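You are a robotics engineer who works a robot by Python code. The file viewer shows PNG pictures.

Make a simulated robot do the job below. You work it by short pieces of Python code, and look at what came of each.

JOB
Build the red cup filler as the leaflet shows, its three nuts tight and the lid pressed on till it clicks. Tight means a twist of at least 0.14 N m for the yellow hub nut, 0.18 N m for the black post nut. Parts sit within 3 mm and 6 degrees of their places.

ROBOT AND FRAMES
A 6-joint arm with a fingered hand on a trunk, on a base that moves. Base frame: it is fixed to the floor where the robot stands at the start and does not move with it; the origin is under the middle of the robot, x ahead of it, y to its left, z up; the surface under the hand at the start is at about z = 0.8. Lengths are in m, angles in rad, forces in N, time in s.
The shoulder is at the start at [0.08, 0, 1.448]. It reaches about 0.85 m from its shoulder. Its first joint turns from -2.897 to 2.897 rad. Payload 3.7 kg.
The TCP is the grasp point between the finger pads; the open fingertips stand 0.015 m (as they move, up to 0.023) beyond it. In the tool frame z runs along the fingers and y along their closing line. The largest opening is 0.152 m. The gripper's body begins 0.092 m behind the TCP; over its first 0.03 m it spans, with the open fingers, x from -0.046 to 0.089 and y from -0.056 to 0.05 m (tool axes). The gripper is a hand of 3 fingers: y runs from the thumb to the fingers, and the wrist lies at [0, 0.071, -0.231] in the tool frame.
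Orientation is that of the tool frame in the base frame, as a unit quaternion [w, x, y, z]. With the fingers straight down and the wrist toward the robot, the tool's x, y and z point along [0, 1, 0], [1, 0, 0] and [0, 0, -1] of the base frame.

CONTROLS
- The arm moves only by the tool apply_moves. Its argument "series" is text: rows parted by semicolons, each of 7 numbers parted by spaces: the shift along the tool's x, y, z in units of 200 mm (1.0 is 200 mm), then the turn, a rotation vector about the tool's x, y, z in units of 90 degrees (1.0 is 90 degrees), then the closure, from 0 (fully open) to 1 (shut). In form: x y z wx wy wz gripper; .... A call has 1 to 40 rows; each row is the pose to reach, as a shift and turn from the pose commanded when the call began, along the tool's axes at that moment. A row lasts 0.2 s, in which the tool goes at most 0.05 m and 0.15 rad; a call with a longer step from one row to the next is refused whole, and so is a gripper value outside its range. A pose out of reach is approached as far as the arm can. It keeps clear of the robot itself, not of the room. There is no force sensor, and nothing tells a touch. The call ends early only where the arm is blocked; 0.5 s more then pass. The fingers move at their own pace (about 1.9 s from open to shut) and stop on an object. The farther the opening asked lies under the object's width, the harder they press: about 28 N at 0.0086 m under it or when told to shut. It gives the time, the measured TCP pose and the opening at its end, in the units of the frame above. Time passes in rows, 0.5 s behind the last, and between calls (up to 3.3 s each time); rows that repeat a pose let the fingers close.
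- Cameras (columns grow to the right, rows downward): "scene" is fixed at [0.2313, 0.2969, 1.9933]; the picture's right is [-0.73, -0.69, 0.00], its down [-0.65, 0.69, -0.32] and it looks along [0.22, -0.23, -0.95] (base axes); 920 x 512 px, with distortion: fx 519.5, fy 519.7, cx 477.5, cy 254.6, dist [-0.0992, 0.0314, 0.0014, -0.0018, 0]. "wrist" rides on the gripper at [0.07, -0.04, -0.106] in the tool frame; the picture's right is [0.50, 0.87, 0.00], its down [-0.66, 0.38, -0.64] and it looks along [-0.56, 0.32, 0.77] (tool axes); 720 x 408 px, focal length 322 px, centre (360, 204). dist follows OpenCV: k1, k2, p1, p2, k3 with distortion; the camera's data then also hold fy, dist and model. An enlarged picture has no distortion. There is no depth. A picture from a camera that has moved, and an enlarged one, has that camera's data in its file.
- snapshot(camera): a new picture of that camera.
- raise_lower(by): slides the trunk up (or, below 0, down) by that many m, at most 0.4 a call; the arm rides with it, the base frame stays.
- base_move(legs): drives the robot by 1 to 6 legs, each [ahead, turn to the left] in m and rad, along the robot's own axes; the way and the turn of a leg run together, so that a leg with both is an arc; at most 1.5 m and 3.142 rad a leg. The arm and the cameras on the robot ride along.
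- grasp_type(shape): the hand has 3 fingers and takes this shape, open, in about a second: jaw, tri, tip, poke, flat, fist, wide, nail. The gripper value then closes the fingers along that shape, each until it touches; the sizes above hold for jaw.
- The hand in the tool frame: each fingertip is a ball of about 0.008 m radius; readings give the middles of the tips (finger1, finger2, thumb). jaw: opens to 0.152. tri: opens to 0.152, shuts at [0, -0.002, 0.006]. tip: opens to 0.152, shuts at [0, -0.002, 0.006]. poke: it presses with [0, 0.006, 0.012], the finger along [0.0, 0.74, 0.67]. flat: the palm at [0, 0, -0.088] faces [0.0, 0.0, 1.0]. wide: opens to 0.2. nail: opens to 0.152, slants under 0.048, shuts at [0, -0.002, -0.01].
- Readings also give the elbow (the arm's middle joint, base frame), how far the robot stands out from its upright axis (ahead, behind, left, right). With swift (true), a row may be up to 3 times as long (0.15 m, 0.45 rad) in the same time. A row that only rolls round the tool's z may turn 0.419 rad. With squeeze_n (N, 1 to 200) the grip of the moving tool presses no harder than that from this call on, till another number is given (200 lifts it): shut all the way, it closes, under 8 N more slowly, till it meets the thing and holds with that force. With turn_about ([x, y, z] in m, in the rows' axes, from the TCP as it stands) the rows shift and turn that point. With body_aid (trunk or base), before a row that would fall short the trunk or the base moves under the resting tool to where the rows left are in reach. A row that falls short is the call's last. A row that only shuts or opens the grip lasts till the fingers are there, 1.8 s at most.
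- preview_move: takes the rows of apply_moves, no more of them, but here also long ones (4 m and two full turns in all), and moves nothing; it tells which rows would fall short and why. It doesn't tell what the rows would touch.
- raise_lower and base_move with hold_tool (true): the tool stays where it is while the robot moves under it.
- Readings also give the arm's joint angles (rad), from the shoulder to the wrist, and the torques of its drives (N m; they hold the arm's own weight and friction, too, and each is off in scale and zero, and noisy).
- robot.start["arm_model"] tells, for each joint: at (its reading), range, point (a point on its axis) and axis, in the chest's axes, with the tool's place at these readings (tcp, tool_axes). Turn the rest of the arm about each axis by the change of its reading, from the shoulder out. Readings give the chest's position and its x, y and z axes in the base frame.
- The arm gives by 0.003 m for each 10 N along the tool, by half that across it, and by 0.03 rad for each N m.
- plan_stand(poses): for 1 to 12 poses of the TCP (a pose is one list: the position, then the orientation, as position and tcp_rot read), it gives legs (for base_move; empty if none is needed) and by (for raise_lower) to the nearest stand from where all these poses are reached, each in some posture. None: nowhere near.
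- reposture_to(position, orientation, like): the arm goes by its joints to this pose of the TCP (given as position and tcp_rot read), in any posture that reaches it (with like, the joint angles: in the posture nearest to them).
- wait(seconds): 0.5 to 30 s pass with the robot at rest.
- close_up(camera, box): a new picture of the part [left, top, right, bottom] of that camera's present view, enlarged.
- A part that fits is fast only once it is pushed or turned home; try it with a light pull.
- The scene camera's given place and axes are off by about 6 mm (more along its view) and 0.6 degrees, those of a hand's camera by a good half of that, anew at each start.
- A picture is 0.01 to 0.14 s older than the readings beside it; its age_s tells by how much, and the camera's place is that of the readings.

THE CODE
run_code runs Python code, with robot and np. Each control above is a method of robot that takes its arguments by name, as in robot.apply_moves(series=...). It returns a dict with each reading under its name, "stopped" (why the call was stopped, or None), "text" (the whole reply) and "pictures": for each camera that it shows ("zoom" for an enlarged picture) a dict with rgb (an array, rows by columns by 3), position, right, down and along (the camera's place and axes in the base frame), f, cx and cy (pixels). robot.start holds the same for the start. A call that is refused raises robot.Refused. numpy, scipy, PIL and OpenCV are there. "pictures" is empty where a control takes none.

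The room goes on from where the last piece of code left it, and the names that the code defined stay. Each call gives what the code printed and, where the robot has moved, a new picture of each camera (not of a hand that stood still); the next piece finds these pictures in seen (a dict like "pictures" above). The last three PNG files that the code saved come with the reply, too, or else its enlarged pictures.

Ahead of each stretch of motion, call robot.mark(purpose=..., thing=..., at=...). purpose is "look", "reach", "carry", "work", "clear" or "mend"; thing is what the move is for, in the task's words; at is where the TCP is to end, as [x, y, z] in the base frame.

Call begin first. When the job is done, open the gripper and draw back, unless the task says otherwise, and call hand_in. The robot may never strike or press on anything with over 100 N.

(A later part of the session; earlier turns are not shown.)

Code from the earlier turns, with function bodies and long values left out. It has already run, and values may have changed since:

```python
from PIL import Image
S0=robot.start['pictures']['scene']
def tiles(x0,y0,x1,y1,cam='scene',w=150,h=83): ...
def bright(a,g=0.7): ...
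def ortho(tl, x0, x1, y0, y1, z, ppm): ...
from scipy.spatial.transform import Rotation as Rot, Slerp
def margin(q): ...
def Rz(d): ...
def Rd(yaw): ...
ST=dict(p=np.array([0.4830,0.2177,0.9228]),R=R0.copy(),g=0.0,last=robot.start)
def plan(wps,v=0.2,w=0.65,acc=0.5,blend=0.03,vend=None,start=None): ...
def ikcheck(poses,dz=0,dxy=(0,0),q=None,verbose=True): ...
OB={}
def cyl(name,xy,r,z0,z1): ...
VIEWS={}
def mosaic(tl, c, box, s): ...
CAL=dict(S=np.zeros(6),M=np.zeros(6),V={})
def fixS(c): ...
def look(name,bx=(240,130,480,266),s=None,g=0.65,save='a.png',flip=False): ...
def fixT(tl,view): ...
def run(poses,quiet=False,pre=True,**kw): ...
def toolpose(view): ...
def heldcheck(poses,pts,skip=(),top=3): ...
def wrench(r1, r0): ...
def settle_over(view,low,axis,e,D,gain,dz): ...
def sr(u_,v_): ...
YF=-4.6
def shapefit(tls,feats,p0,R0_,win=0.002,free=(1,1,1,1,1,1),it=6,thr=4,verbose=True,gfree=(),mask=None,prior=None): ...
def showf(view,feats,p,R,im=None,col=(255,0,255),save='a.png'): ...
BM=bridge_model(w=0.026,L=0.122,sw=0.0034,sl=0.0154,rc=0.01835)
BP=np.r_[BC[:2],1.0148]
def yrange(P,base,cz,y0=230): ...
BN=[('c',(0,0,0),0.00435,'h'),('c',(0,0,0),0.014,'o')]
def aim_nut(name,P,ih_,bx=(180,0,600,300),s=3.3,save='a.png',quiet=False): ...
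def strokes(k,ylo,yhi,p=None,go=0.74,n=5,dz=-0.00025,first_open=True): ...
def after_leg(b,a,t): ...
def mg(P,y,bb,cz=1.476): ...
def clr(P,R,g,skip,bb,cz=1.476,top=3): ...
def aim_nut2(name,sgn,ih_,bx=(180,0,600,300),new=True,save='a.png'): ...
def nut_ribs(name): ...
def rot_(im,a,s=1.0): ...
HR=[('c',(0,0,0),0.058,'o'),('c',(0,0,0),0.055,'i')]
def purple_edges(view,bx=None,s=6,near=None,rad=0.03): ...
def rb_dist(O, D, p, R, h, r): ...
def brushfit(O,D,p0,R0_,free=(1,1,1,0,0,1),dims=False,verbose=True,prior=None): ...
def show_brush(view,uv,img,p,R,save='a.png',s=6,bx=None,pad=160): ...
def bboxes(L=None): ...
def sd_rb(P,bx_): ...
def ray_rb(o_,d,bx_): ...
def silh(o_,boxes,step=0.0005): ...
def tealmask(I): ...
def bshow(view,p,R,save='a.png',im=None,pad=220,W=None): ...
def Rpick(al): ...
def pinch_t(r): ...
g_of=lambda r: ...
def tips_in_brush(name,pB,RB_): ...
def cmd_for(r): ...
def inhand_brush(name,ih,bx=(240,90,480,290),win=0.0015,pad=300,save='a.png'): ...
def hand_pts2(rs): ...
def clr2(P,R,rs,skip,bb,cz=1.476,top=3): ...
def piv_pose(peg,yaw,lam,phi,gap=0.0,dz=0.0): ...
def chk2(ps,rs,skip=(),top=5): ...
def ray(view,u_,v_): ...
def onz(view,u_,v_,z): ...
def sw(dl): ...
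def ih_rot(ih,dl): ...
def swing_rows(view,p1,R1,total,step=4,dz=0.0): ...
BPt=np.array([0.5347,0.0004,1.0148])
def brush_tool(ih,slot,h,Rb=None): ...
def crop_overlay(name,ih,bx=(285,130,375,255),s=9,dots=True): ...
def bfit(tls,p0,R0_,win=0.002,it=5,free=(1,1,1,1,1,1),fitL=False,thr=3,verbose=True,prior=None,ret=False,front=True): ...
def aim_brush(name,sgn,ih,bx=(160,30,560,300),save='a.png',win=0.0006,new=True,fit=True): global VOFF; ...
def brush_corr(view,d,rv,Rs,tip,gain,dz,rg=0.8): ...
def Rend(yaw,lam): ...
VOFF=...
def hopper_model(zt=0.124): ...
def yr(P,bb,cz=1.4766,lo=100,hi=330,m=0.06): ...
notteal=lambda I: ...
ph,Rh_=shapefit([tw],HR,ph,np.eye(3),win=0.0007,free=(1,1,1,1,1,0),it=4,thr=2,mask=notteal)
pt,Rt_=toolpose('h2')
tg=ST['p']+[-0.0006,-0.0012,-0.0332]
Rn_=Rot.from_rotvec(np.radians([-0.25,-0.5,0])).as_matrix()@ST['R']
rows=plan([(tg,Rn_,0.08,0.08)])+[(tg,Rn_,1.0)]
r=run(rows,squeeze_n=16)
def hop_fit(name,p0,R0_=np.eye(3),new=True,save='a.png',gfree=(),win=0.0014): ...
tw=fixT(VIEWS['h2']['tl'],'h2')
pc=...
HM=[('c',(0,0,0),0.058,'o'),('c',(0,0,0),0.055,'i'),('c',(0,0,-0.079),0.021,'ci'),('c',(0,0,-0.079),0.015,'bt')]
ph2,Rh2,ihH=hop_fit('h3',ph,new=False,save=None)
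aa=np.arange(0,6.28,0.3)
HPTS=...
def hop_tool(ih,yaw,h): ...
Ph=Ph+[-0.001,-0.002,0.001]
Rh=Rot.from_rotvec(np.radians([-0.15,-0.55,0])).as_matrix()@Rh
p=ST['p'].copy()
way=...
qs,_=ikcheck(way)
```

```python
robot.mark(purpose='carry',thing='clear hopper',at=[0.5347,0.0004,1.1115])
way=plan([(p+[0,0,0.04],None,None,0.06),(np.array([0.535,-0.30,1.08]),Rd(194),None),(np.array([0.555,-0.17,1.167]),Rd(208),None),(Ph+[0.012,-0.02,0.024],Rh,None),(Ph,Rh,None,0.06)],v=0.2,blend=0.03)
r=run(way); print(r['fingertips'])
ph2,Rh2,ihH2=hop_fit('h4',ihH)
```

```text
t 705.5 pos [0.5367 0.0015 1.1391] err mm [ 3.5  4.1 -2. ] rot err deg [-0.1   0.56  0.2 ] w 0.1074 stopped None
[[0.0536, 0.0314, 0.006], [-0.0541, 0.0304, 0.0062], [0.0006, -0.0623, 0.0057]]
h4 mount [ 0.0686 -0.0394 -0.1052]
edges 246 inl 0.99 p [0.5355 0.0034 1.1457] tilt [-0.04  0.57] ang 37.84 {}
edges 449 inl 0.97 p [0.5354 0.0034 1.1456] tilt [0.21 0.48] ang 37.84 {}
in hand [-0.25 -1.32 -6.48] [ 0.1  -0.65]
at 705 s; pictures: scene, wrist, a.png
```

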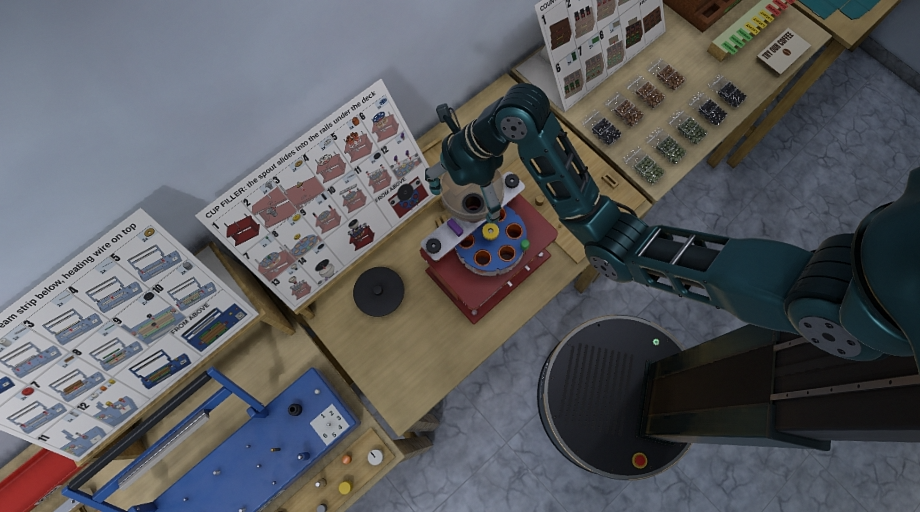

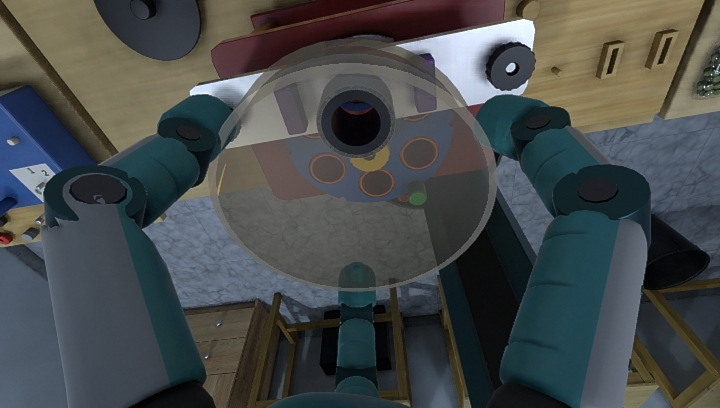

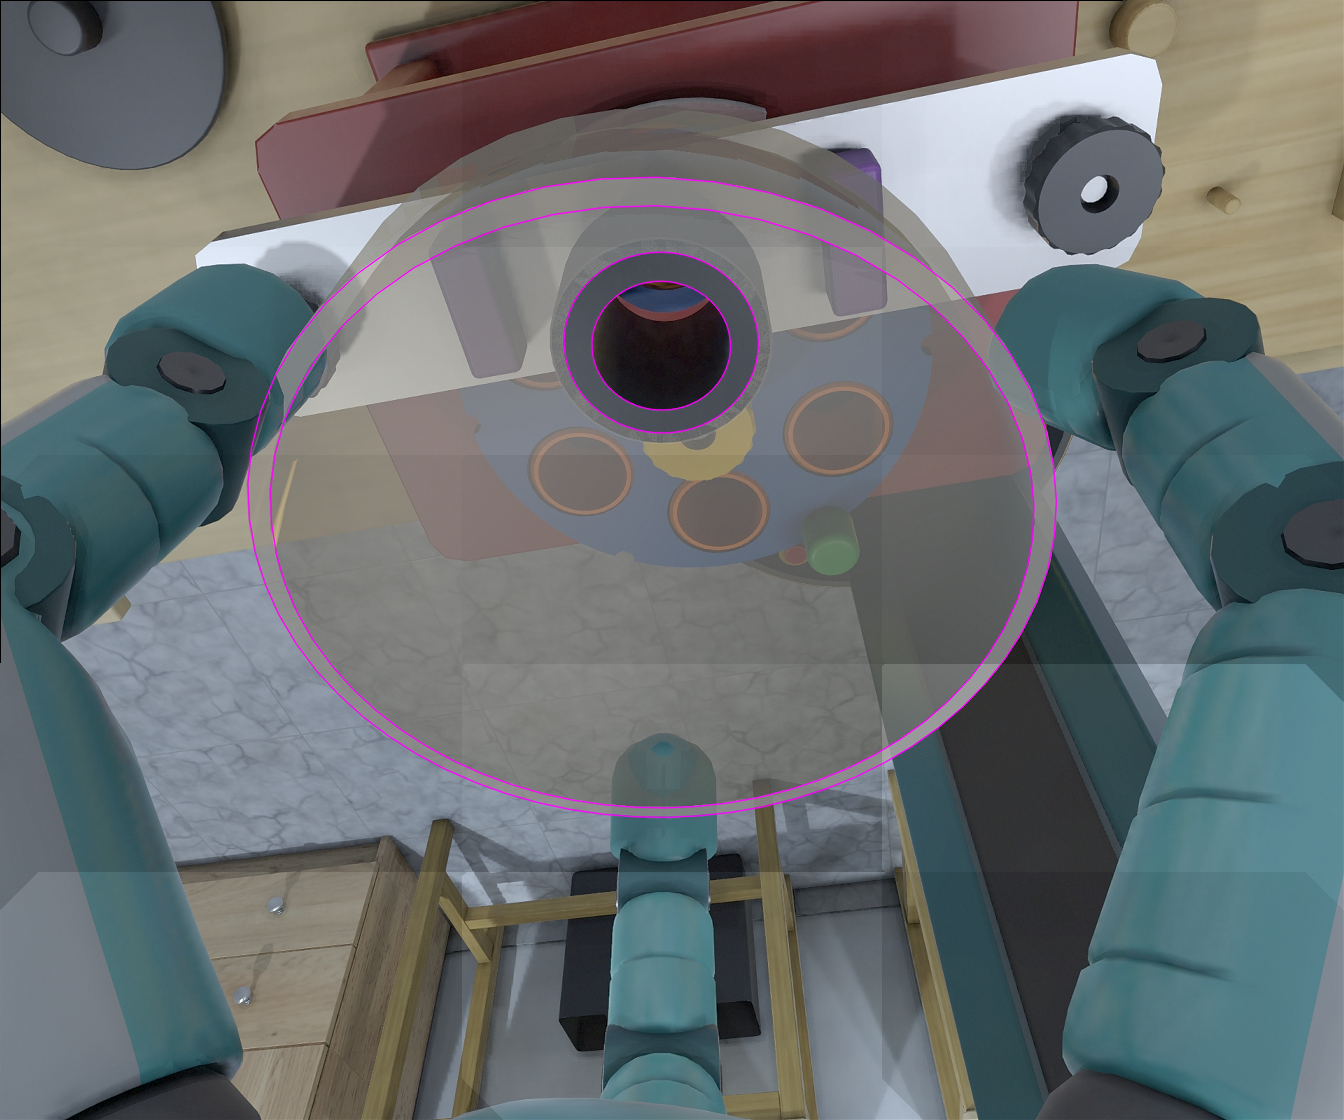

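```python
print(BM)
ihH=ihH2
BM2=[f_ for f_ in BM if f_[0]=='l' and max(abs(f_[1][0]),abs(f_[2][0]))>0.06]
BM2+=[('c',(-0.105,0,0.014),0.014,'n'),('c',(-0.105,0,0.014),0.00435,'nh')]
def aim_hop(name,ph,Rh_,save='a.png'):
    global VOFF
    tl=fixT(VIEWS[name]['tl'],name)
    pb,Rb=shapefit([tl],BM2[:-2],BP+VOFF,Rz(YF+90),win=0.003,free=(1,1,1,0,0,0),it=5,verbose=False,mask=notteal,thr=2.5)
    pb,Rb=shapefit([tl],BM2[:-2],pb,Rb,win=0.001,free=(1,1,1,0,0,1),it=5,mask=notteal,thr=2.5); VOFF=pb-BP
    pn_,_=shapefit([tl],BN,pb+Rb@np.array([-0.105,0,0.014]),np.eye(3),win=0.001,free=(1,1,0,0,0,0),it=5,thr=2.5,verbose=False)
    print('nut - model',(Rb.T@(pn_-pb)*1000).round(2))
    nb=ph-0.124*Rh_[:,2]; d=nb-pb
    im=showf(name,BM2,pb,Rb,save=None); showf(name,[('c',(0,0,0),0.01835,'c'),('c',(0,0,-0.008),0.01835,'c')],pb,Rb,im=im,save=None)
    showf(name,HM+[('c',(0,0,-0.124),0.015,'bb'),('c',(0,0,-0.1035),0.024,'cb')],ph,Rh_,im=im,col=(0,255,255),save=None)
    Image.fromarray(im[0:620]).save(save)
    print('neck bottom - hole',(d*1000).round(2),'tilt',np.degrees(Rh_[:2,2]).round(2),'view off',(VOFF*1000).round(1)); return d,nb,pb
d,nb,pb=aim_hop('h4',ph2,Rh2)
tlS=tiles(400,160,550,243); tS=fixT(tlS,'S')
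cS=fixS(S0); img=bright(ortho(tS,0.48,0.60,-0.06,0.06,1.0148,8000),0.6); Image.fromarray(img).save('b.png')
```

```text
[('c', (0, 0, 0), 0.01835, 'c'), ('c', (-0.105, 0, 0), 0.0045, 'h'), ('c', (0.105, 0, 0), 0.0045, 'h'), ('l', (-0.11, -0.026, 0), (0.11, -0.026, 0), 'w'), ('l', (0.11, 0.026, 0), (-0.11, 0.026, 0), 'w'), ('l', (-0.122, 0.016, 0), (-0.122, -0.016, 0), 'e'), ('l', (0.122, -0.016, 0), (0.122, 0.016, 0), 'e'), ('l', (-0.0446, -0.0144, 0), (-0.0446, 0.0144, 0), 'si'), ('l', (-0.0514, 0.0144, 0), (-0.0514, -0.0144, 0), 'so'), ('l', (-0.0504, -0.0154, 0), (-0.0456, -0.0154, 0), 'sl'), ('l', (-0.0456, 0.0154, 0), (-0.0504, 0.0154, 0), 'sl'), ('l', (0.0514, -0.0144, 0), (0.0514, 0.0144, 0), 'so'), ('l', (0.0446, 0.0144, 0), (0.0446, -0.0144, 0), 'si'), ('l', (0.0456, -0.0154, 0), (0.0504, -0.0154, 0), 'sl'), ('l', (0.0504, 0.0154, 0), (0.0456, 0.0154, 0), 'sl')]
edges 421 inl 0.94 p [0.5354 0.0026 1.0147] tilt [0. 0.] ang 84.99 {}
nut - model [-104.88   -0.59   14.  ]
neck bottom - hole [-0.49 -0.23  6.91] tilt [0.21 0.48] view off [ 0.3  1.8 -0.1]
at 705 s; pictures: a.png, b.png
```

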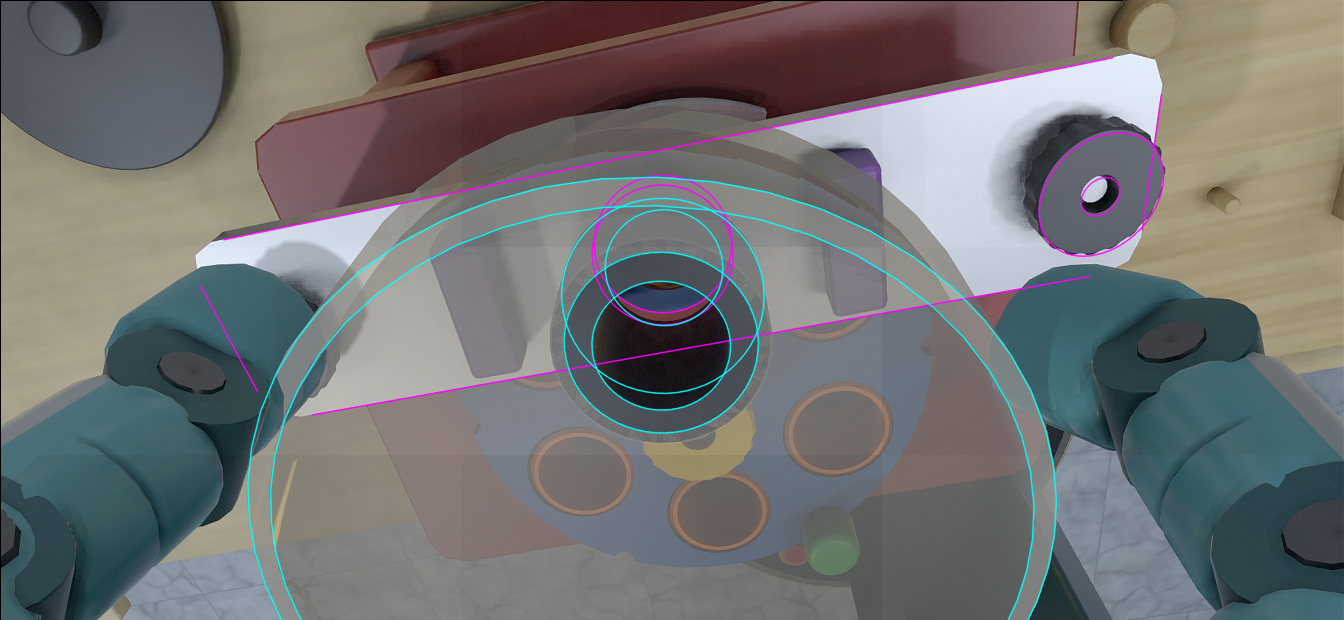

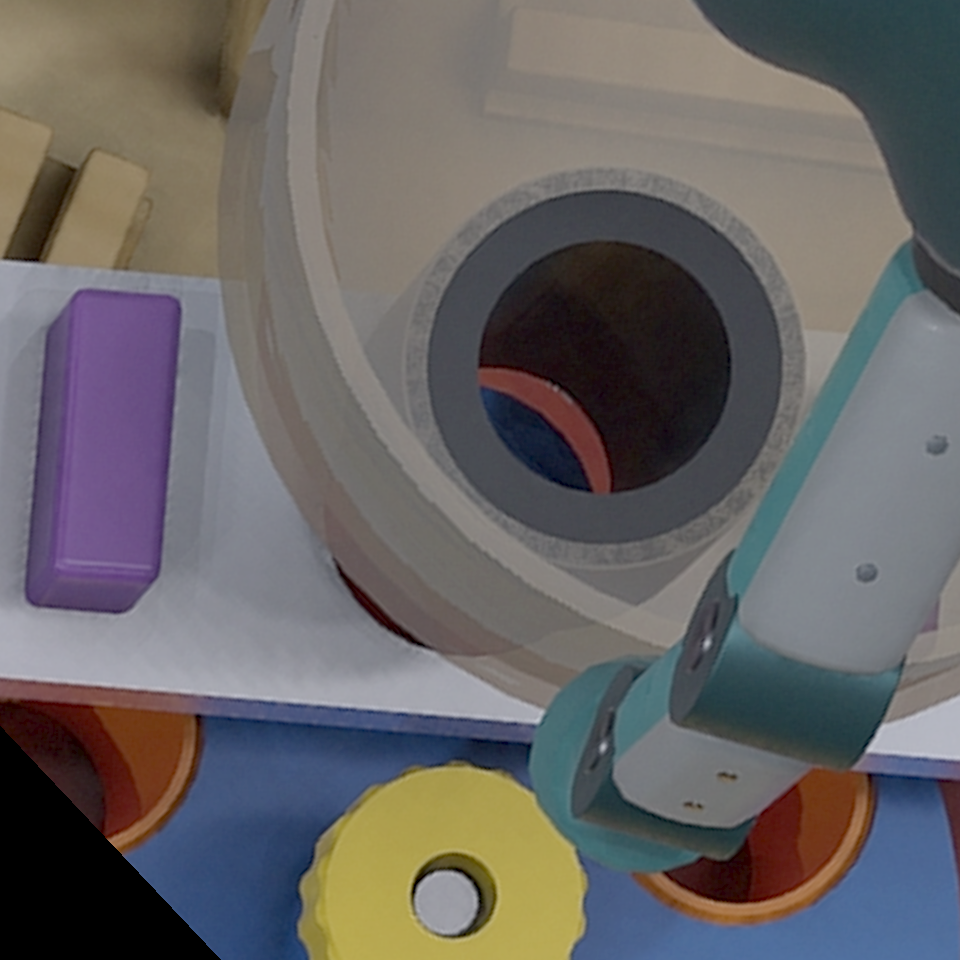

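```python
def scene_hop(tS,ph,Rh_,z_over):
    pbS,RbS=shapefit([tS],BM2[:-2],np.array([0.5347,0.0,1.0148]),Rz(85),win=0.003,free=(1,1,0,0,0,1),it=6,mask=notteal,thr=2.5)
    p0=pbS+[0,0,z_over]+0.124*Rh_[:,2]
    pS,RS_=shapefit([tS],HM[2:],p0,Rh_,win=0.002,free=(1,1,0,0,0,0),it=5,mask=notteal,thr=2.5)
    pS2,RS2=shapefit([tS],HM,pS,Rh_,win=0.001,free=(1,1,0,1,1,0),it=5,mask=notteal,thr=2.5)
    print('scene: neck bottom - hole',((pS-0.124*Rh_[:,2]-pbS)*1000).round(2),((pS2-0.124*RS2[:,2]-pbS)*1000).round(2))
    return pbS,pS2,RS2
pbS,pS,RS_=scene_hop(tS,ph2,Rh2,d[2])
def arc_off(tl,c,r,a0,w=22):
    # radial offset of the edge on an arc about heading a0
    f_=[('c',(0,0,0),r,'a',np.arange(a0-w,a0+w,1.0))]
    shapefit([tl],f_,c,np.eye(3),win=0.0016,free=(0,0,0,0,0,0),it=5,thr=2.5,gfree=('a',))
tw=fixT(VIEWS['h4']['tl'],'h4')
for nm,tl,p_,R_,pb_ in (('wrist',tw,ph2,Rh2,pb),('scene',tS,pS,RS_,pbS)):
    v_=pb_-tl[0]['position']; a0=np.degrees(np.arctan2(v_[1],v_[0])); print(nm,'heading',a0,'slope',np.hypot(*v_[:2])/-v_[2])
    arc_off(tl,p_-0.124*R_[:,2],0.015,a0); arc_off(tl,pb_-[0,0,0.008],0.01835,a0)
V=VIEWS['h4']; Image.fromarray(bright(mosaic(V['tl'],V['c'],(300,50,415,165),10),0.5)).save('a.png')
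```

```text
edges 312 inl 0.97 p [0.5361 0.0014 1.0148] tilt [0. 0.] ang 85.06 {}
edges 284 inl 1.00 p [0.5373 0.0015 1.1457] tilt [0.21 0.48] ang 37.84 {}
edges 492 inl 0.98 p [0.5365 0.0018 1.1457] tilt [-0.31  0.66] ang 37.84 {}
scene: neck bottom - hole [ 0.68 -0.91  6.91] [ 1.06 -1.03  6.91]
wrist heading 162.9517258471037 slope 0.3735442923677181
edges 44 inl 1.00 p [0.5349 0.0024 1.0216] tilt [0. 0.] ang 0.00 {'a': -1.11}
edges 44 inl 1.00 p [0.5354 0.0026 1.0067] tilt [0. 0.] ang 0.00 {'a': -0.03}
scene heading -44.00980285179241 slope 0.42778180909391367
edges 45 inl 1.00 p [0.5372 0.0003 1.0217] tilt [0. 0.] ang 0.00 {'a': -0.76}
edges 45 inl 1.00 p [0.5361 0.0014 1.0068] tilt [0. 0.] ang 0.00 {'a': 0.07}
at 705 s; pictures: a.png
```

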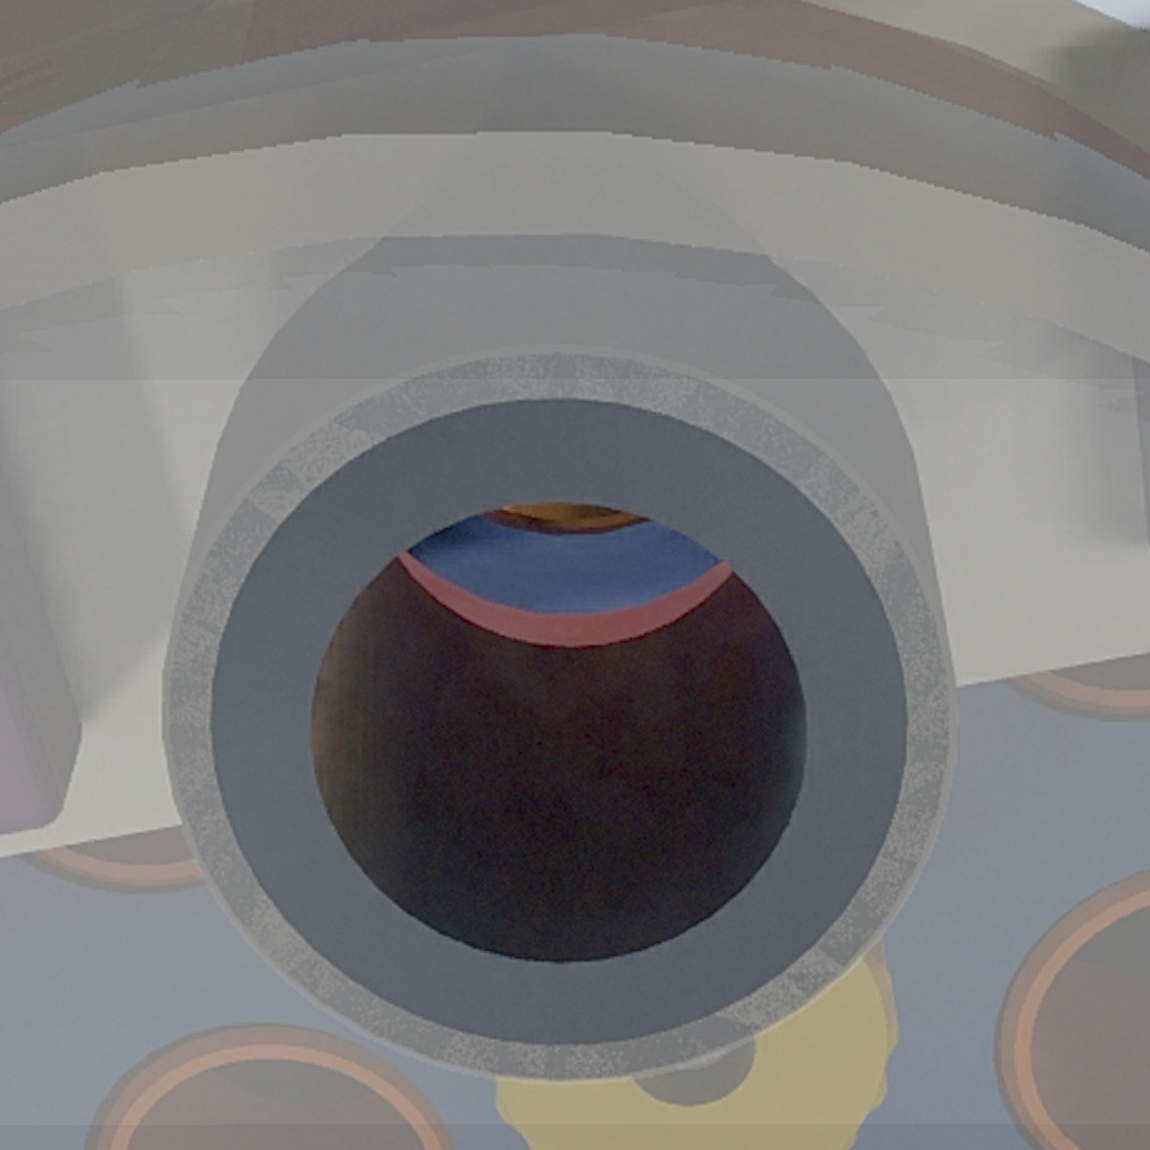

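```python
HM=[('c',(0,0,0),0.058,'o'),('c',(0,0,0),0.055,'i'),('c',(0,0,-0.078),0.021,'ci'),('c',(0,0,-0.078),0.015,'bt')]
def hop_both(name,ih,new=True):
    ph,Rh_,ih=hop_fit(name,ih,new=new,save=None); tw=fixT(VIEWS[name]['tl'],name)
    v_=Rh_.T@(ph-tw[0]['position']); a0=np.degrees(np.arctan2(v_[1],v_[0]))
    ph,Rh_=shapefit([tw],HM+[('c',(0,0,-0.124),0.015,'bb',np.arange(a0-40,a0+40,0.7))],ph,Rh_,win=0.0009,free=(1,1,1,1,1,0),it=4,thr=2,mask=notteal)
    d,nb,pb=aim_hop(name,ph,Rh_)
    tS=fixT(tiles(400,160,550,243),'S'); pbS,pS,RS_=scene_hop(tS,ph,Rh_,d[2])
    pt,Rt_=toolpose(name)
    return d,nb,Rh_,(Rt_.T@(ph-pt),Rt_.T@Rh_)
d,nb,Rh2,ihH=hop_both('h4',ihH,new=False)
```

```text
edges 248 inl 0.99 p [0.5355 0.0034 1.1457] tilt [-0.04  0.57] ang 37.84 {}
edges 478 inl 0.99 p [0.5355 0.0034 1.1458] tilt [-0.07  0.58] ang 37.84 {}
in hand [-0.18 -1.37 -6.65] [-0.17 -0.52]
edges 576 inl 0.96 p [0.5355 0.0034 1.1459] tilt [-0.25  0.64] ang 37.84 {}
edges 420 inl 0.95 p [0.5354 0.0026 1.0147] tilt [0. 0.] ang 84.99 {}
nut - model [-104.87   -0.59   14.  ]
neck bottom - hole [ 0.61 -0.59  7.23] tilt [-0.25  0.64] view off [ 0.3  1.8 -0.1]
edges 315 inl 0.96 p [0.5361 0.0014 1.0148] tilt [0. 0.] ang 85.06 {}
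edges 289 inl 1.00 p [0.5362 0.0021 1.146 ] tilt [-0.25  0.64] ang 37.84 {}
edges 499 inl 0.98 p [0.5364 0.0019 1.146 ] tilt [-0.11  0.48] ang 37.84 {}
scene: neck bottom - hole [ 0.59 -0.62  7.23] [ 0.48 -0.49  7.23]
at 705 s; pictures: a.png
```

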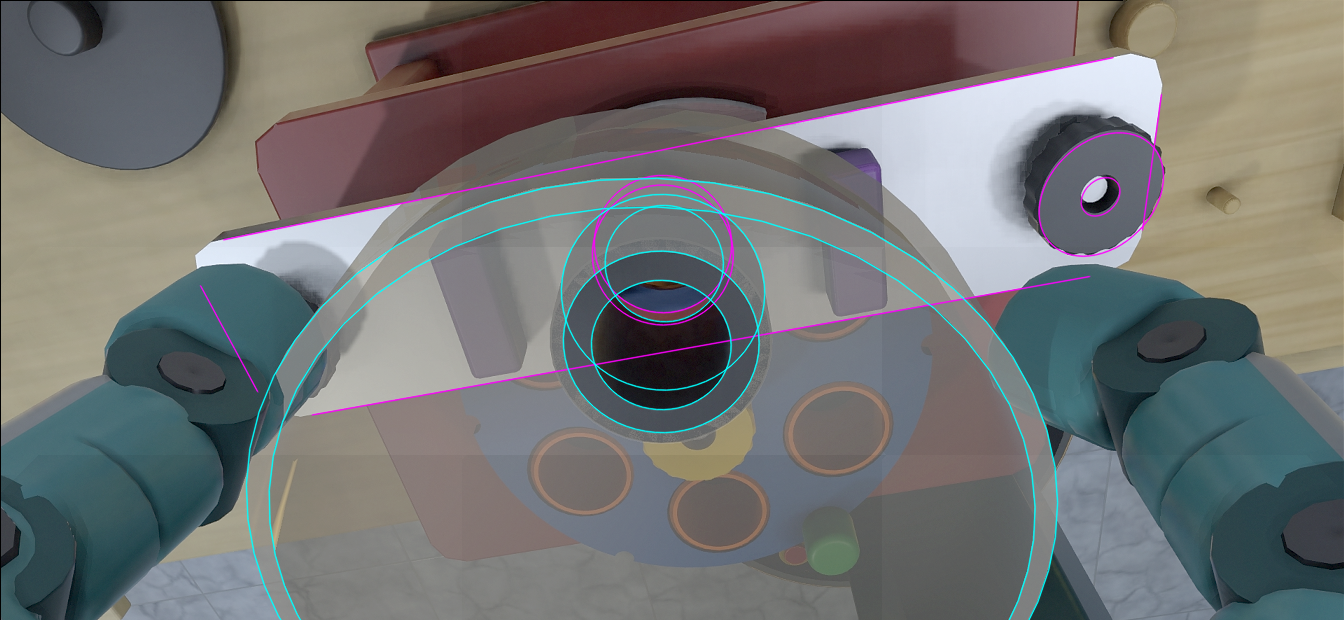

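```python
axis=np.array([np.radians(-0.15),np.radians(0.55),1.0]); axis/=np.linalg.norm(axis)
P_,R_=settle_over('h4',nb,axis,np.array([0.00055,-0.00055]),np.eye(3),0.85,-0.0045)
run(plan([(P_,R_,None,0.03)]))
d,nb,Rh2,ihH=hop_both('h5',ihH)
```

```text
t 706.2 pos [0.5366 0.0009 1.1364] err mm [ 3.6  4.2 -0.2] rot err deg [0.05 0.61 0.36] w 0.1074 stopped None
h5 mount [ 0.0701 -0.0394 -0.105 ]
edges 245 inl 0.99 p [0.5369 0.0019 1.1426] tilt [-0.04 -0.23] ang 37.90 {}
edges 446 inl 0.99 p [0.5368 0.0019 1.1426] tilt [-0.07 -0.23] ang 37.90 {}
in hand [-0.18 -1.38 -6.65] [-0.16 -0.51]
edges 566 inl 0.96 p [0.5369 0.0019 1.1427] tilt [-0.23 -0.17] ang 37.90 {}
edges 411 inl 0.97 p [0.5365 0.0018 1.0149] tilt [0. 0.] ang 85.07 {}
nut - model [-104.88   -0.58   14.  ]
neck bottom - hole [0.89 0.44 3.82] tilt [-0.23 -0.17] view off [1.4 1.  0.1]
edges 322 inl 0.97 p [0.5361 0.0014 1.0148] tilt [0. 0.] ang 85.06 {}
edges 295 inl 1.00 p [0.5365 0.0016 1.1426] tilt [-0.23 -0.17] ang 37.90 {}
edges 497 inl 0.98 p [0.5367 0.0014 1.1426] tilt [-0.08 -0.28] ang 37.90 {}
scene: neck bottom - hole [0.83 0.56 3.82] [0.7  0.66 3.82]
at 706 s; pictures: scene, wrist, a.png
```

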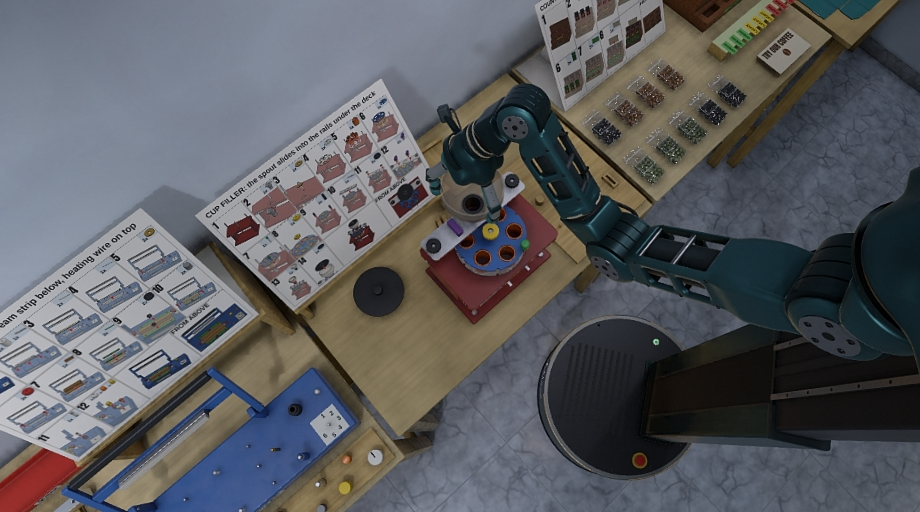

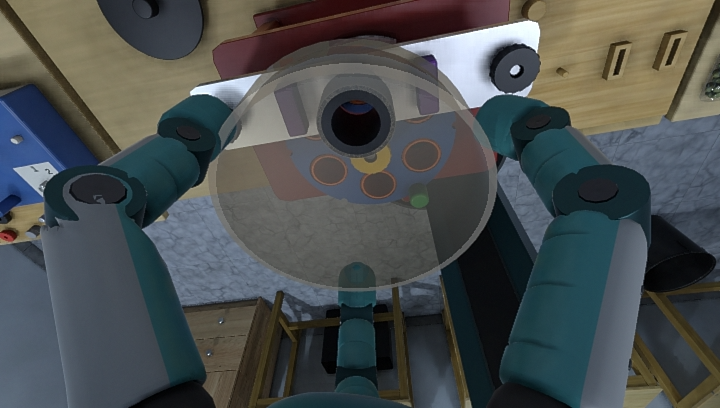

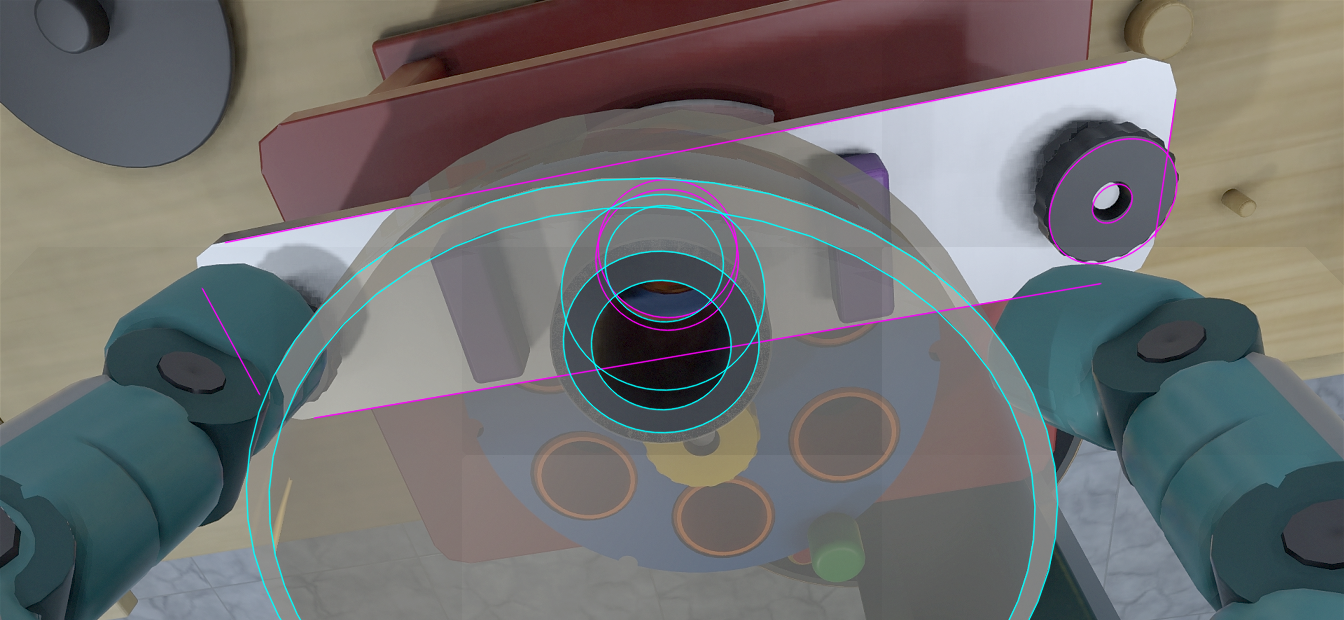

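```python
run(plan([(ST['p']+[-0.0007,-0.00045,-0.002],None,None,0.02)]))
d,nb,Rh2,ihH=hop_both('h6',ihH)
```

```text
t 706.9 pos [ 0.5359 -0.0007  1.1341] err mm [ 3.6  3.  -0.5] rot err deg [0.05 0.61 0.36] w 0.1074 stopped None
h6 mount [ 0.0691 -0.0401 -0.1053]
edges 256 inl 0.99 p [0.5361 0.0015 1.1404] tilt [-0.14 -0.18] ang 37.86 {}
edges 460 inl 1.00 p [0.5361 0.0015 1.1404] tilt [-0.16 -0.18] ang 37.86 {}
in hand [-0.19 -1.38 -6.65] [-0.17 -0.52]
edges 567 inl 0.96 p [0.5361 0.0014 1.1406] tilt [-0.34 -0.14] ang 37.86 {}
edges 414 inl 0.98 p [0.5366 0.0023 1.0145] tilt [0. 0.] ang 85.02 {}
nut - model [-104.88   -0.56   14.  ]
neck bottom - hole [ 0.24 -0.54  2.12] tilt [-0.34 -0.14] view off [ 1.5  1.5 -0.3]
edges 317 inl 0.96 p [0.5361 0.0014 1.0148] tilt [0. 0.] ang 85.06 {}
edges 292 inl 1.00 p [0.5357 0.0005 1.1409] tilt [-0.34 -0.14] ang 37.86 {}
edges 501 inl 0.98 p [0.536  0.0003 1.1409] tilt [-0.11 -0.29] ang 37.86 {}
scene: neck bottom - hole [ 0.26 -0.55  2.12] [ 0.08 -0.42  2.12]
at 707 s; pictures: scene, wrist, a.png
```

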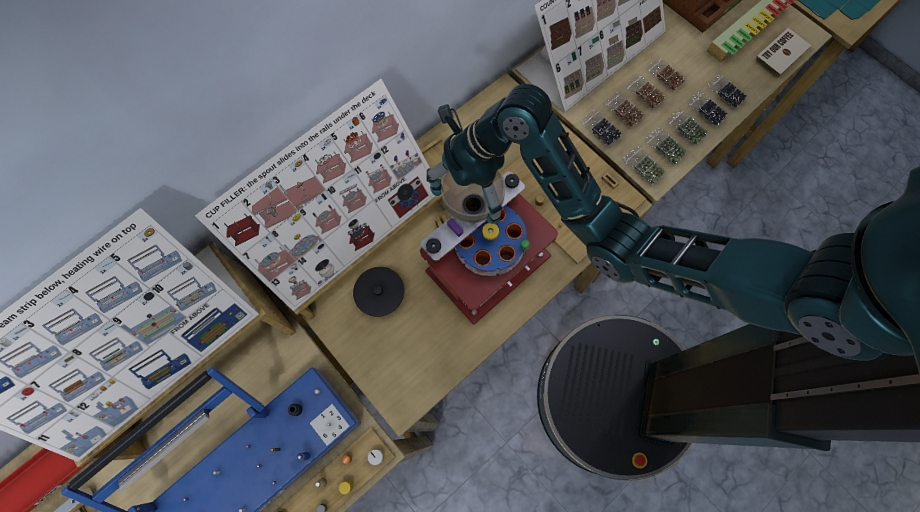

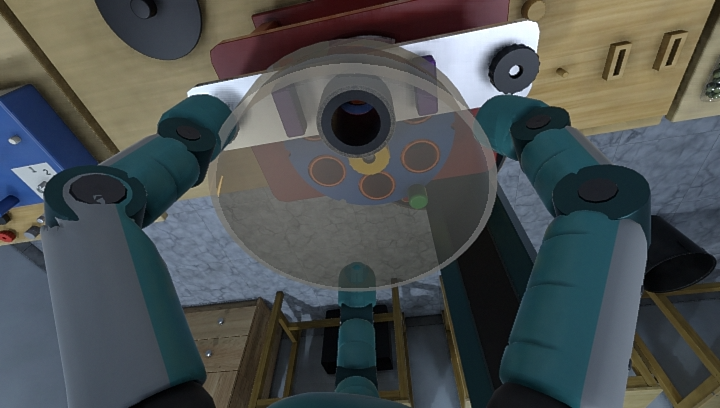

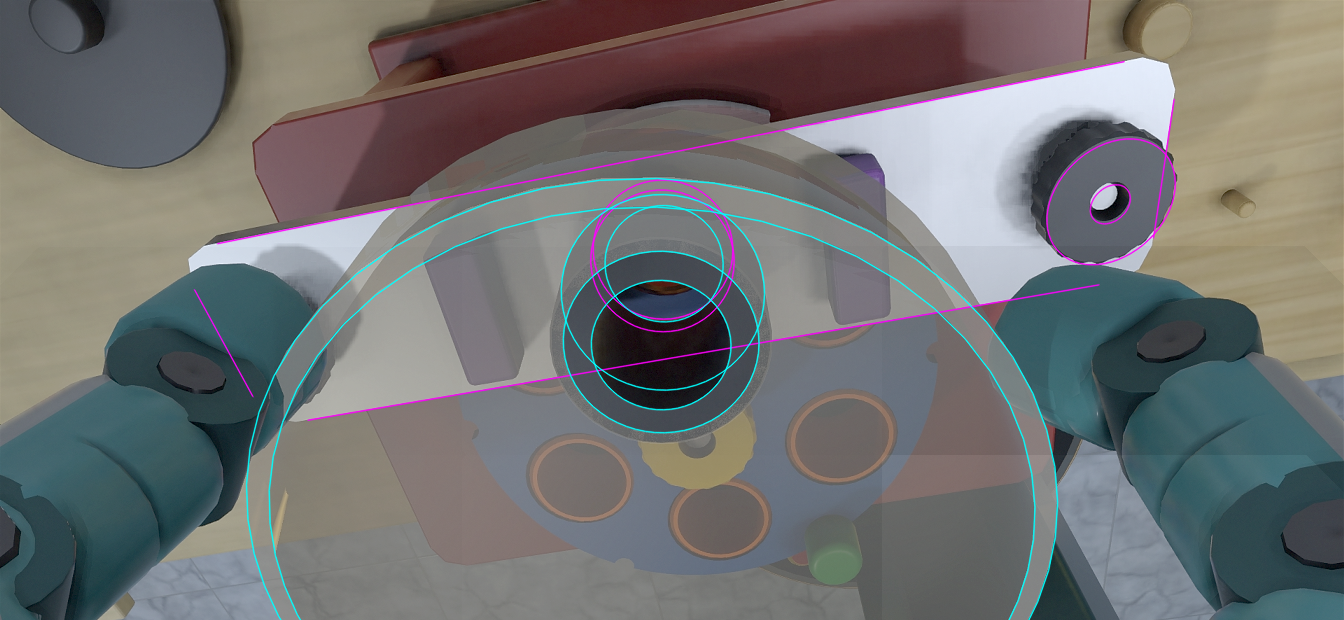

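```python
rf=ST['last']; p=ST['p'].copy()
r=run([(p+[-0.0001,0.0002,-0.0008],ST['R'],1.0),(p+[-0.0001,0.0002,-0.003],ST['R'],1.0),(p+[-0.0001,0.0002,-0.006],ST['R'],1.0)]); wrench(r,rf); print(r['fingertips'])
d,nb,Rh2,ihH2=hop_both('h7',ihH)
```

```text
t 708.0 pos [0.5364 0.0013 1.1271] err mm [ 4.2  4.8 -1.5] rot err deg [-0.05  0.66  0.36] w 0.1074 stopped None
dtau [ 0.05  1.11 -0.2  -0.03  0.12  0.04] wrench [ 3.47 -1.78  1.27  0.37  0.79  0.11] | regularised [ 0.42 -0.14  0.37  0.01  0.02 -0.07]
[[0.0536, 0.0314, 0.006], [-0.0541, 0.0304, 0.0062], [0.0006, -0.0623, 0.0057]]
h7 mount [ 0.07   -0.0396 -0.1054]
edges 242 inl 0.99 p [0.5366 0.0024 1.1337] tilt [0.15 0.  ] ang 37.86 {}
edges 458 inl 1.00 p [0.5366 0.0024 1.1337] tilt [0.11 0.02] ang 37.86 {}
in hand [-0.17 -1.38 -6.63] [-0.13 -0.6 ]
edges 572 inl 1.00 p [0.5366 0.0024 1.1338] tilt [0.   0.05] ang 37.86 {}
edges 405 inl 0.94 p [0.5359 0.0019 1.0146] tilt [0. 0.] ang 84.96 {}
nut - model [-104.82   -0.58   14.  ]
neck bottom - hole [ 0.65  0.32 -4.75] tilt [0.   0.05] view off [ 0.8  1.1 -0.2]
edges 321 inl 0.97 p [0.5361 0.0014 1.0148] tilt [0. 0.] ang 85.06 {}
edges 306 inl 1.00 p [0.5369 0.0016 1.1341] tilt [0.   0.05] ang 37.86 {}
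edges 508 inl 0.99 p [0.537  0.0012 1.1341] tilt [ 0.08 -0.2 ] ang 37.86 {}
scene: neck bottom - hole [ 0.76  0.04 -4.75] [ 0.68  0.26 -4.75]
at 708 s; pictures: scene, wrist, a.png
```

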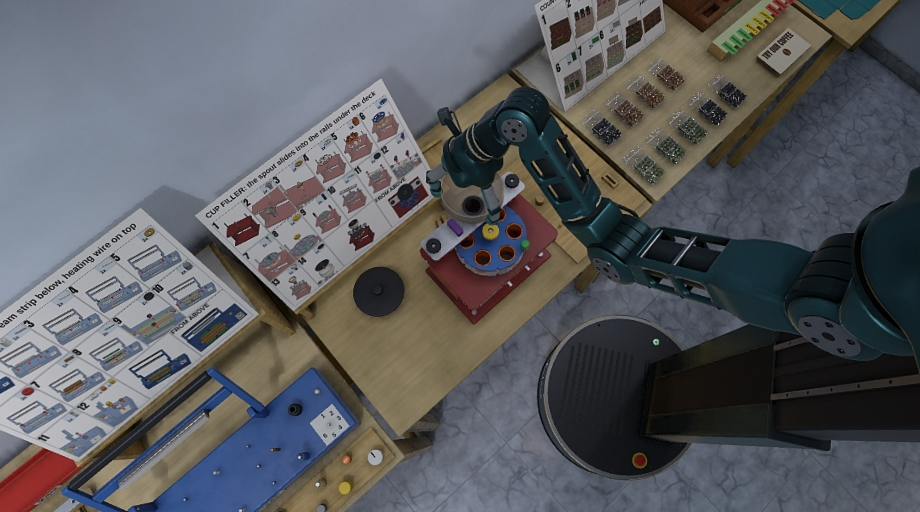

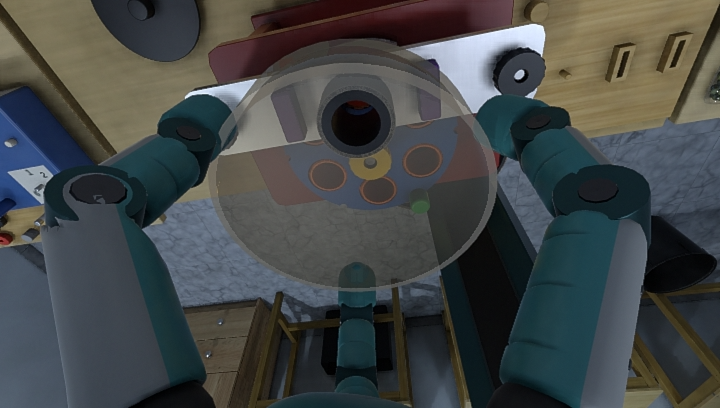

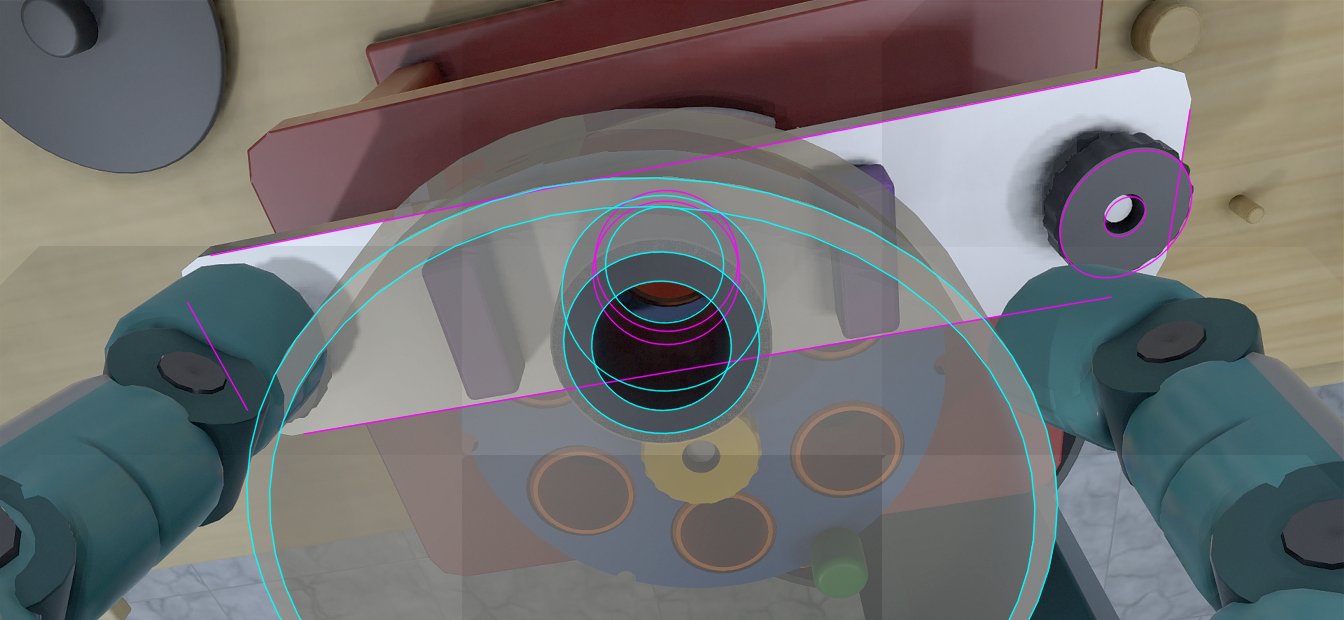

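```python
ihH=ihH2; p=ST['p'].copy()
r=run(plan([(p+[-0.0004,-0.0001,-0.0170],None,None,0.03)])); wrench(r,rf); print(r['fingertips'])
d,nb,Rh2,ihH2=hop_both('h8',ihH)
```

```text
t 709.1 pos [0.5356 0.0017 1.1123] err mm [3.8 5.3 0.7] rot err deg [-0.04  0.4   0.36] w 0.1074 stopped None
dtau [-0.42 -3.4  -1.14  0.03 -0.44  0.12] wrench [-3.22  2.6  -5.5  -0.31 -0.72 -0.16] | regularised [-0.45  1.2  -4.71 -0.   -0.02 -0.01]
[[0.0536, 0.0314, 0.006], [-0.0541, 0.0304, 0.0062], [0.0006, -0.0623, 0.0057]]
h8 mount [ 0.069  -0.0398 -0.1038]
edges 261 inl 0.99 p [0.5351 0.0036 1.1178] tilt [-0.1   0.03] ang 37.90 {}
edges 484 inl 0.99 p [0.5351 0.0036 1.1178] tilt [-0.13  0.02] ang 37.90 {}
in hand [-0.13 -1.4  -6.85] [-0.22 -0.56]
edges 595 inl 0.89 p [0.5351 0.0036 1.1179] tilt [-0.31  0.09] ang 37.90 {}
edges 383 inl 0.96 p [0.5364 0.0034 1.0144] tilt [0. 0.] ang 85.05 {}
nut - model [-104.86   -0.56   14.  ]
neck bottom - hole [ -0.63  -0.01 -20.45] tilt [-0.31  0.09] view off [ 1.3  2.6 -0.4]
edges 326 inl 0.98 p [0.5361 0.0014 1.0148] tilt [0. 0.] ang 85.07 {}
edges 315 inl 1.00 p [0.5349 0.0015 1.1183] tilt [-0.31  0.09] ang 37.90 {}
edges 526 inl 0.98 p [0.535  0.0011 1.1183] tilt [-0.25 -0.18] ang 37.90 {}
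scene: neck bottom - hole [ -0.54  -0.15 -20.45] [ -0.6    0.08 -20.45]
at 709 s; pictures: scene, wrist, a.png
```

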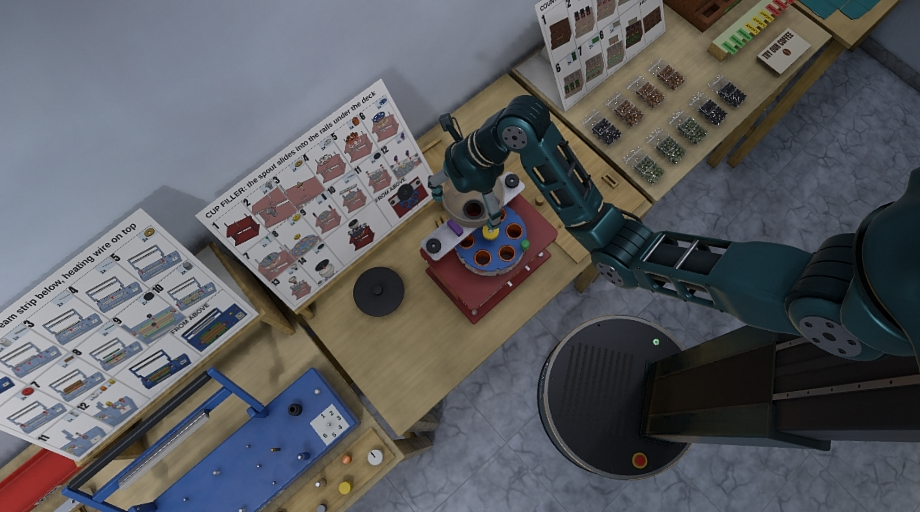

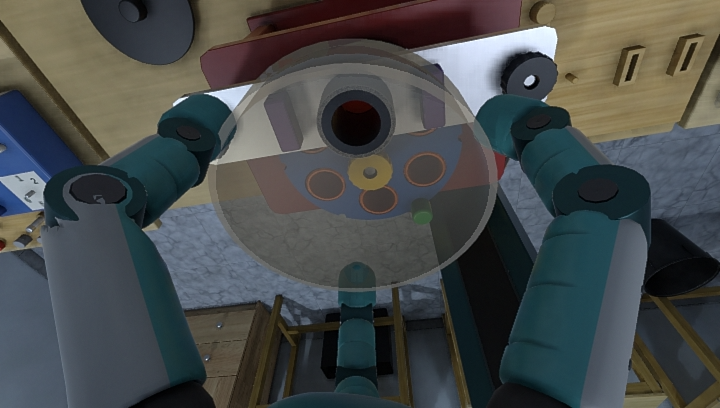

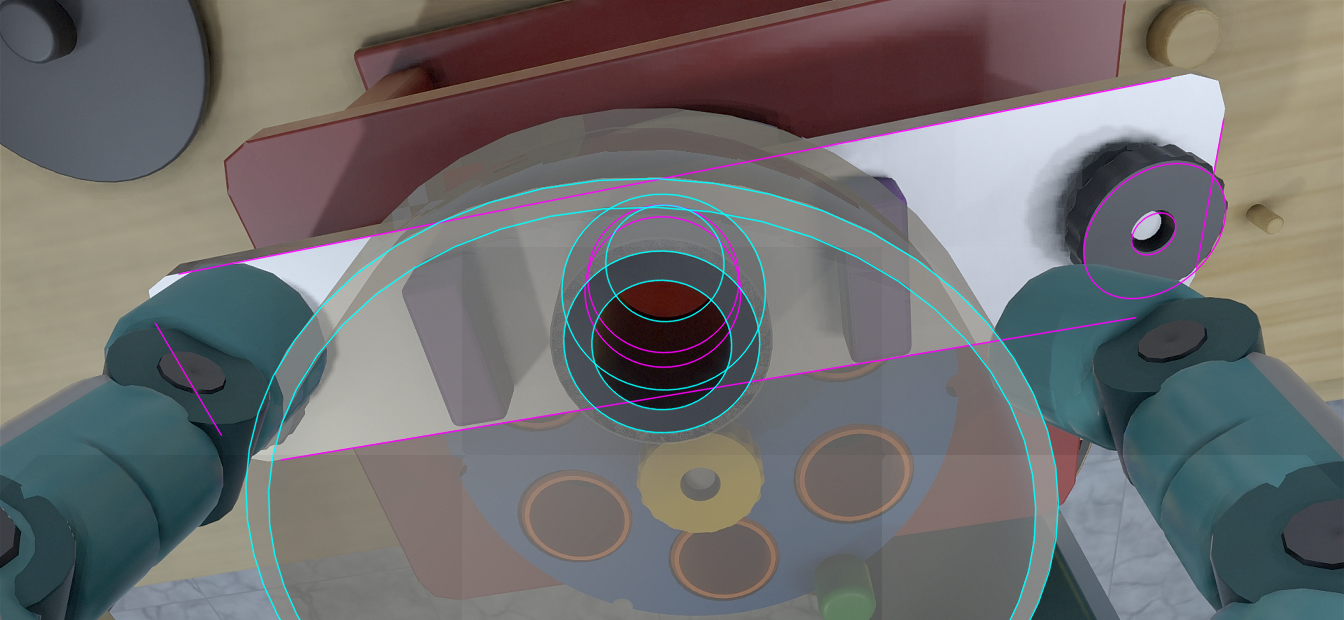

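```python
HC=np.array([0.5345,0.0005])
cyl('hopper',HC,0.0585,1.089,1.1185); cyl('hcone1',HC,0.05,1.07,1.09); cyl('hcone2',HC,0.037,1.04,1.07); cyl('hneck',HC,0.024,1.0148,1.04)
print(OB['lid'],OB['lidk'],OB['shelf'],OB['leaflet'])
tlL=tiles(330,250,480,333); 
LM=[('c',(0,0,0),0.060,'o')]
pl0=np.array([0.6276,0.2327,0.812])
res_={}
for n in ('k31','k33','k35','u13','S'):
    tl=fixT(tlL,'S') if n=='S' else fixT(VIEWS[n]['tl'],n)
    print(n); res_[n]=shapefit([tl],LM,pl0,np.eye(3),win=0.004,free=(1,1,0,0,0,0),it=6,thr=3,gfree=('o',))[0]
LM2=[('c',(0,0,0),0.060,'o'),('c',(0,0,-0.004),0.060,'o'),('c',(0,0,0),0.011,'k'),('c',(0,0,0.016),0.011,'k')]
im=showf('k31',LM2,res_['k31'],np.eye(3),save=None); Image.fromarray(np.concatenate([VIEWS['k31']['img'][0:340,0:520],im[0:340,0:520]],0)).resize((1040,1360),Image.LANCZOS).save('a.png')
Image.fromarray(bright(ortho(fixT(tlL,'S'),0.55,0.71,0.15,0.31,0.812,6000),0.55)).save('b.png')
```

```text
('c', array([0.6272, 0.2326, 0.805 ]), array([0.06 , 0.005]), None) ('c', array([0.6272, 0.2326, 0.8145]), array([0.011 , 0.0145]), None) ('b', array([0.7741, 0.1725, 0.894 ]), array([0.1   , 0.225 , 0.0062]), array([[ 0.9969,  0.0781,  0.    ],
       [-0.0781,  0.9969,  0.    ],
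       [ 0.    ,  0.    ,  1.    ]])) ('b', array([0.7557, 0.1782, 1.0354]), array([0.002, 0.21 , 0.151]), array([[ 0.8686,  0.0776,  0.4894],
       [-0.0676,  0.997 , -0.0381],
       [-0.4909,  0.    ,  0.8712]]))
k31
edges 116 inl 0.89 p [0.6278 0.2337 0.812 ] tilt [0. 0.] ang 0.00 {'o': -1.12}
k33
edges 115 inl 0.91 p [0.627  0.2326 0.812 ] tilt [0. 0.] ang 0.00 {'o': -1.19}
k35
edges 109 inl 0.89 p [0.6257 0.2345 0.812 ] tilt [0. 0.] ang 0.00 {'o': -1.22}
u13
edges 87 inl 0.90 p [0.6263 0.2332 0.812 ] tilt [0. 0.] ang 0.00 {'o': -0.94}
S
edges 180 inl 0.99 p [0.6256 0.2326 0.812 ] tilt [0. 0.] ang 0.00 {'o': -0.09}
at 709 s; pictures: a.png, b.png
```

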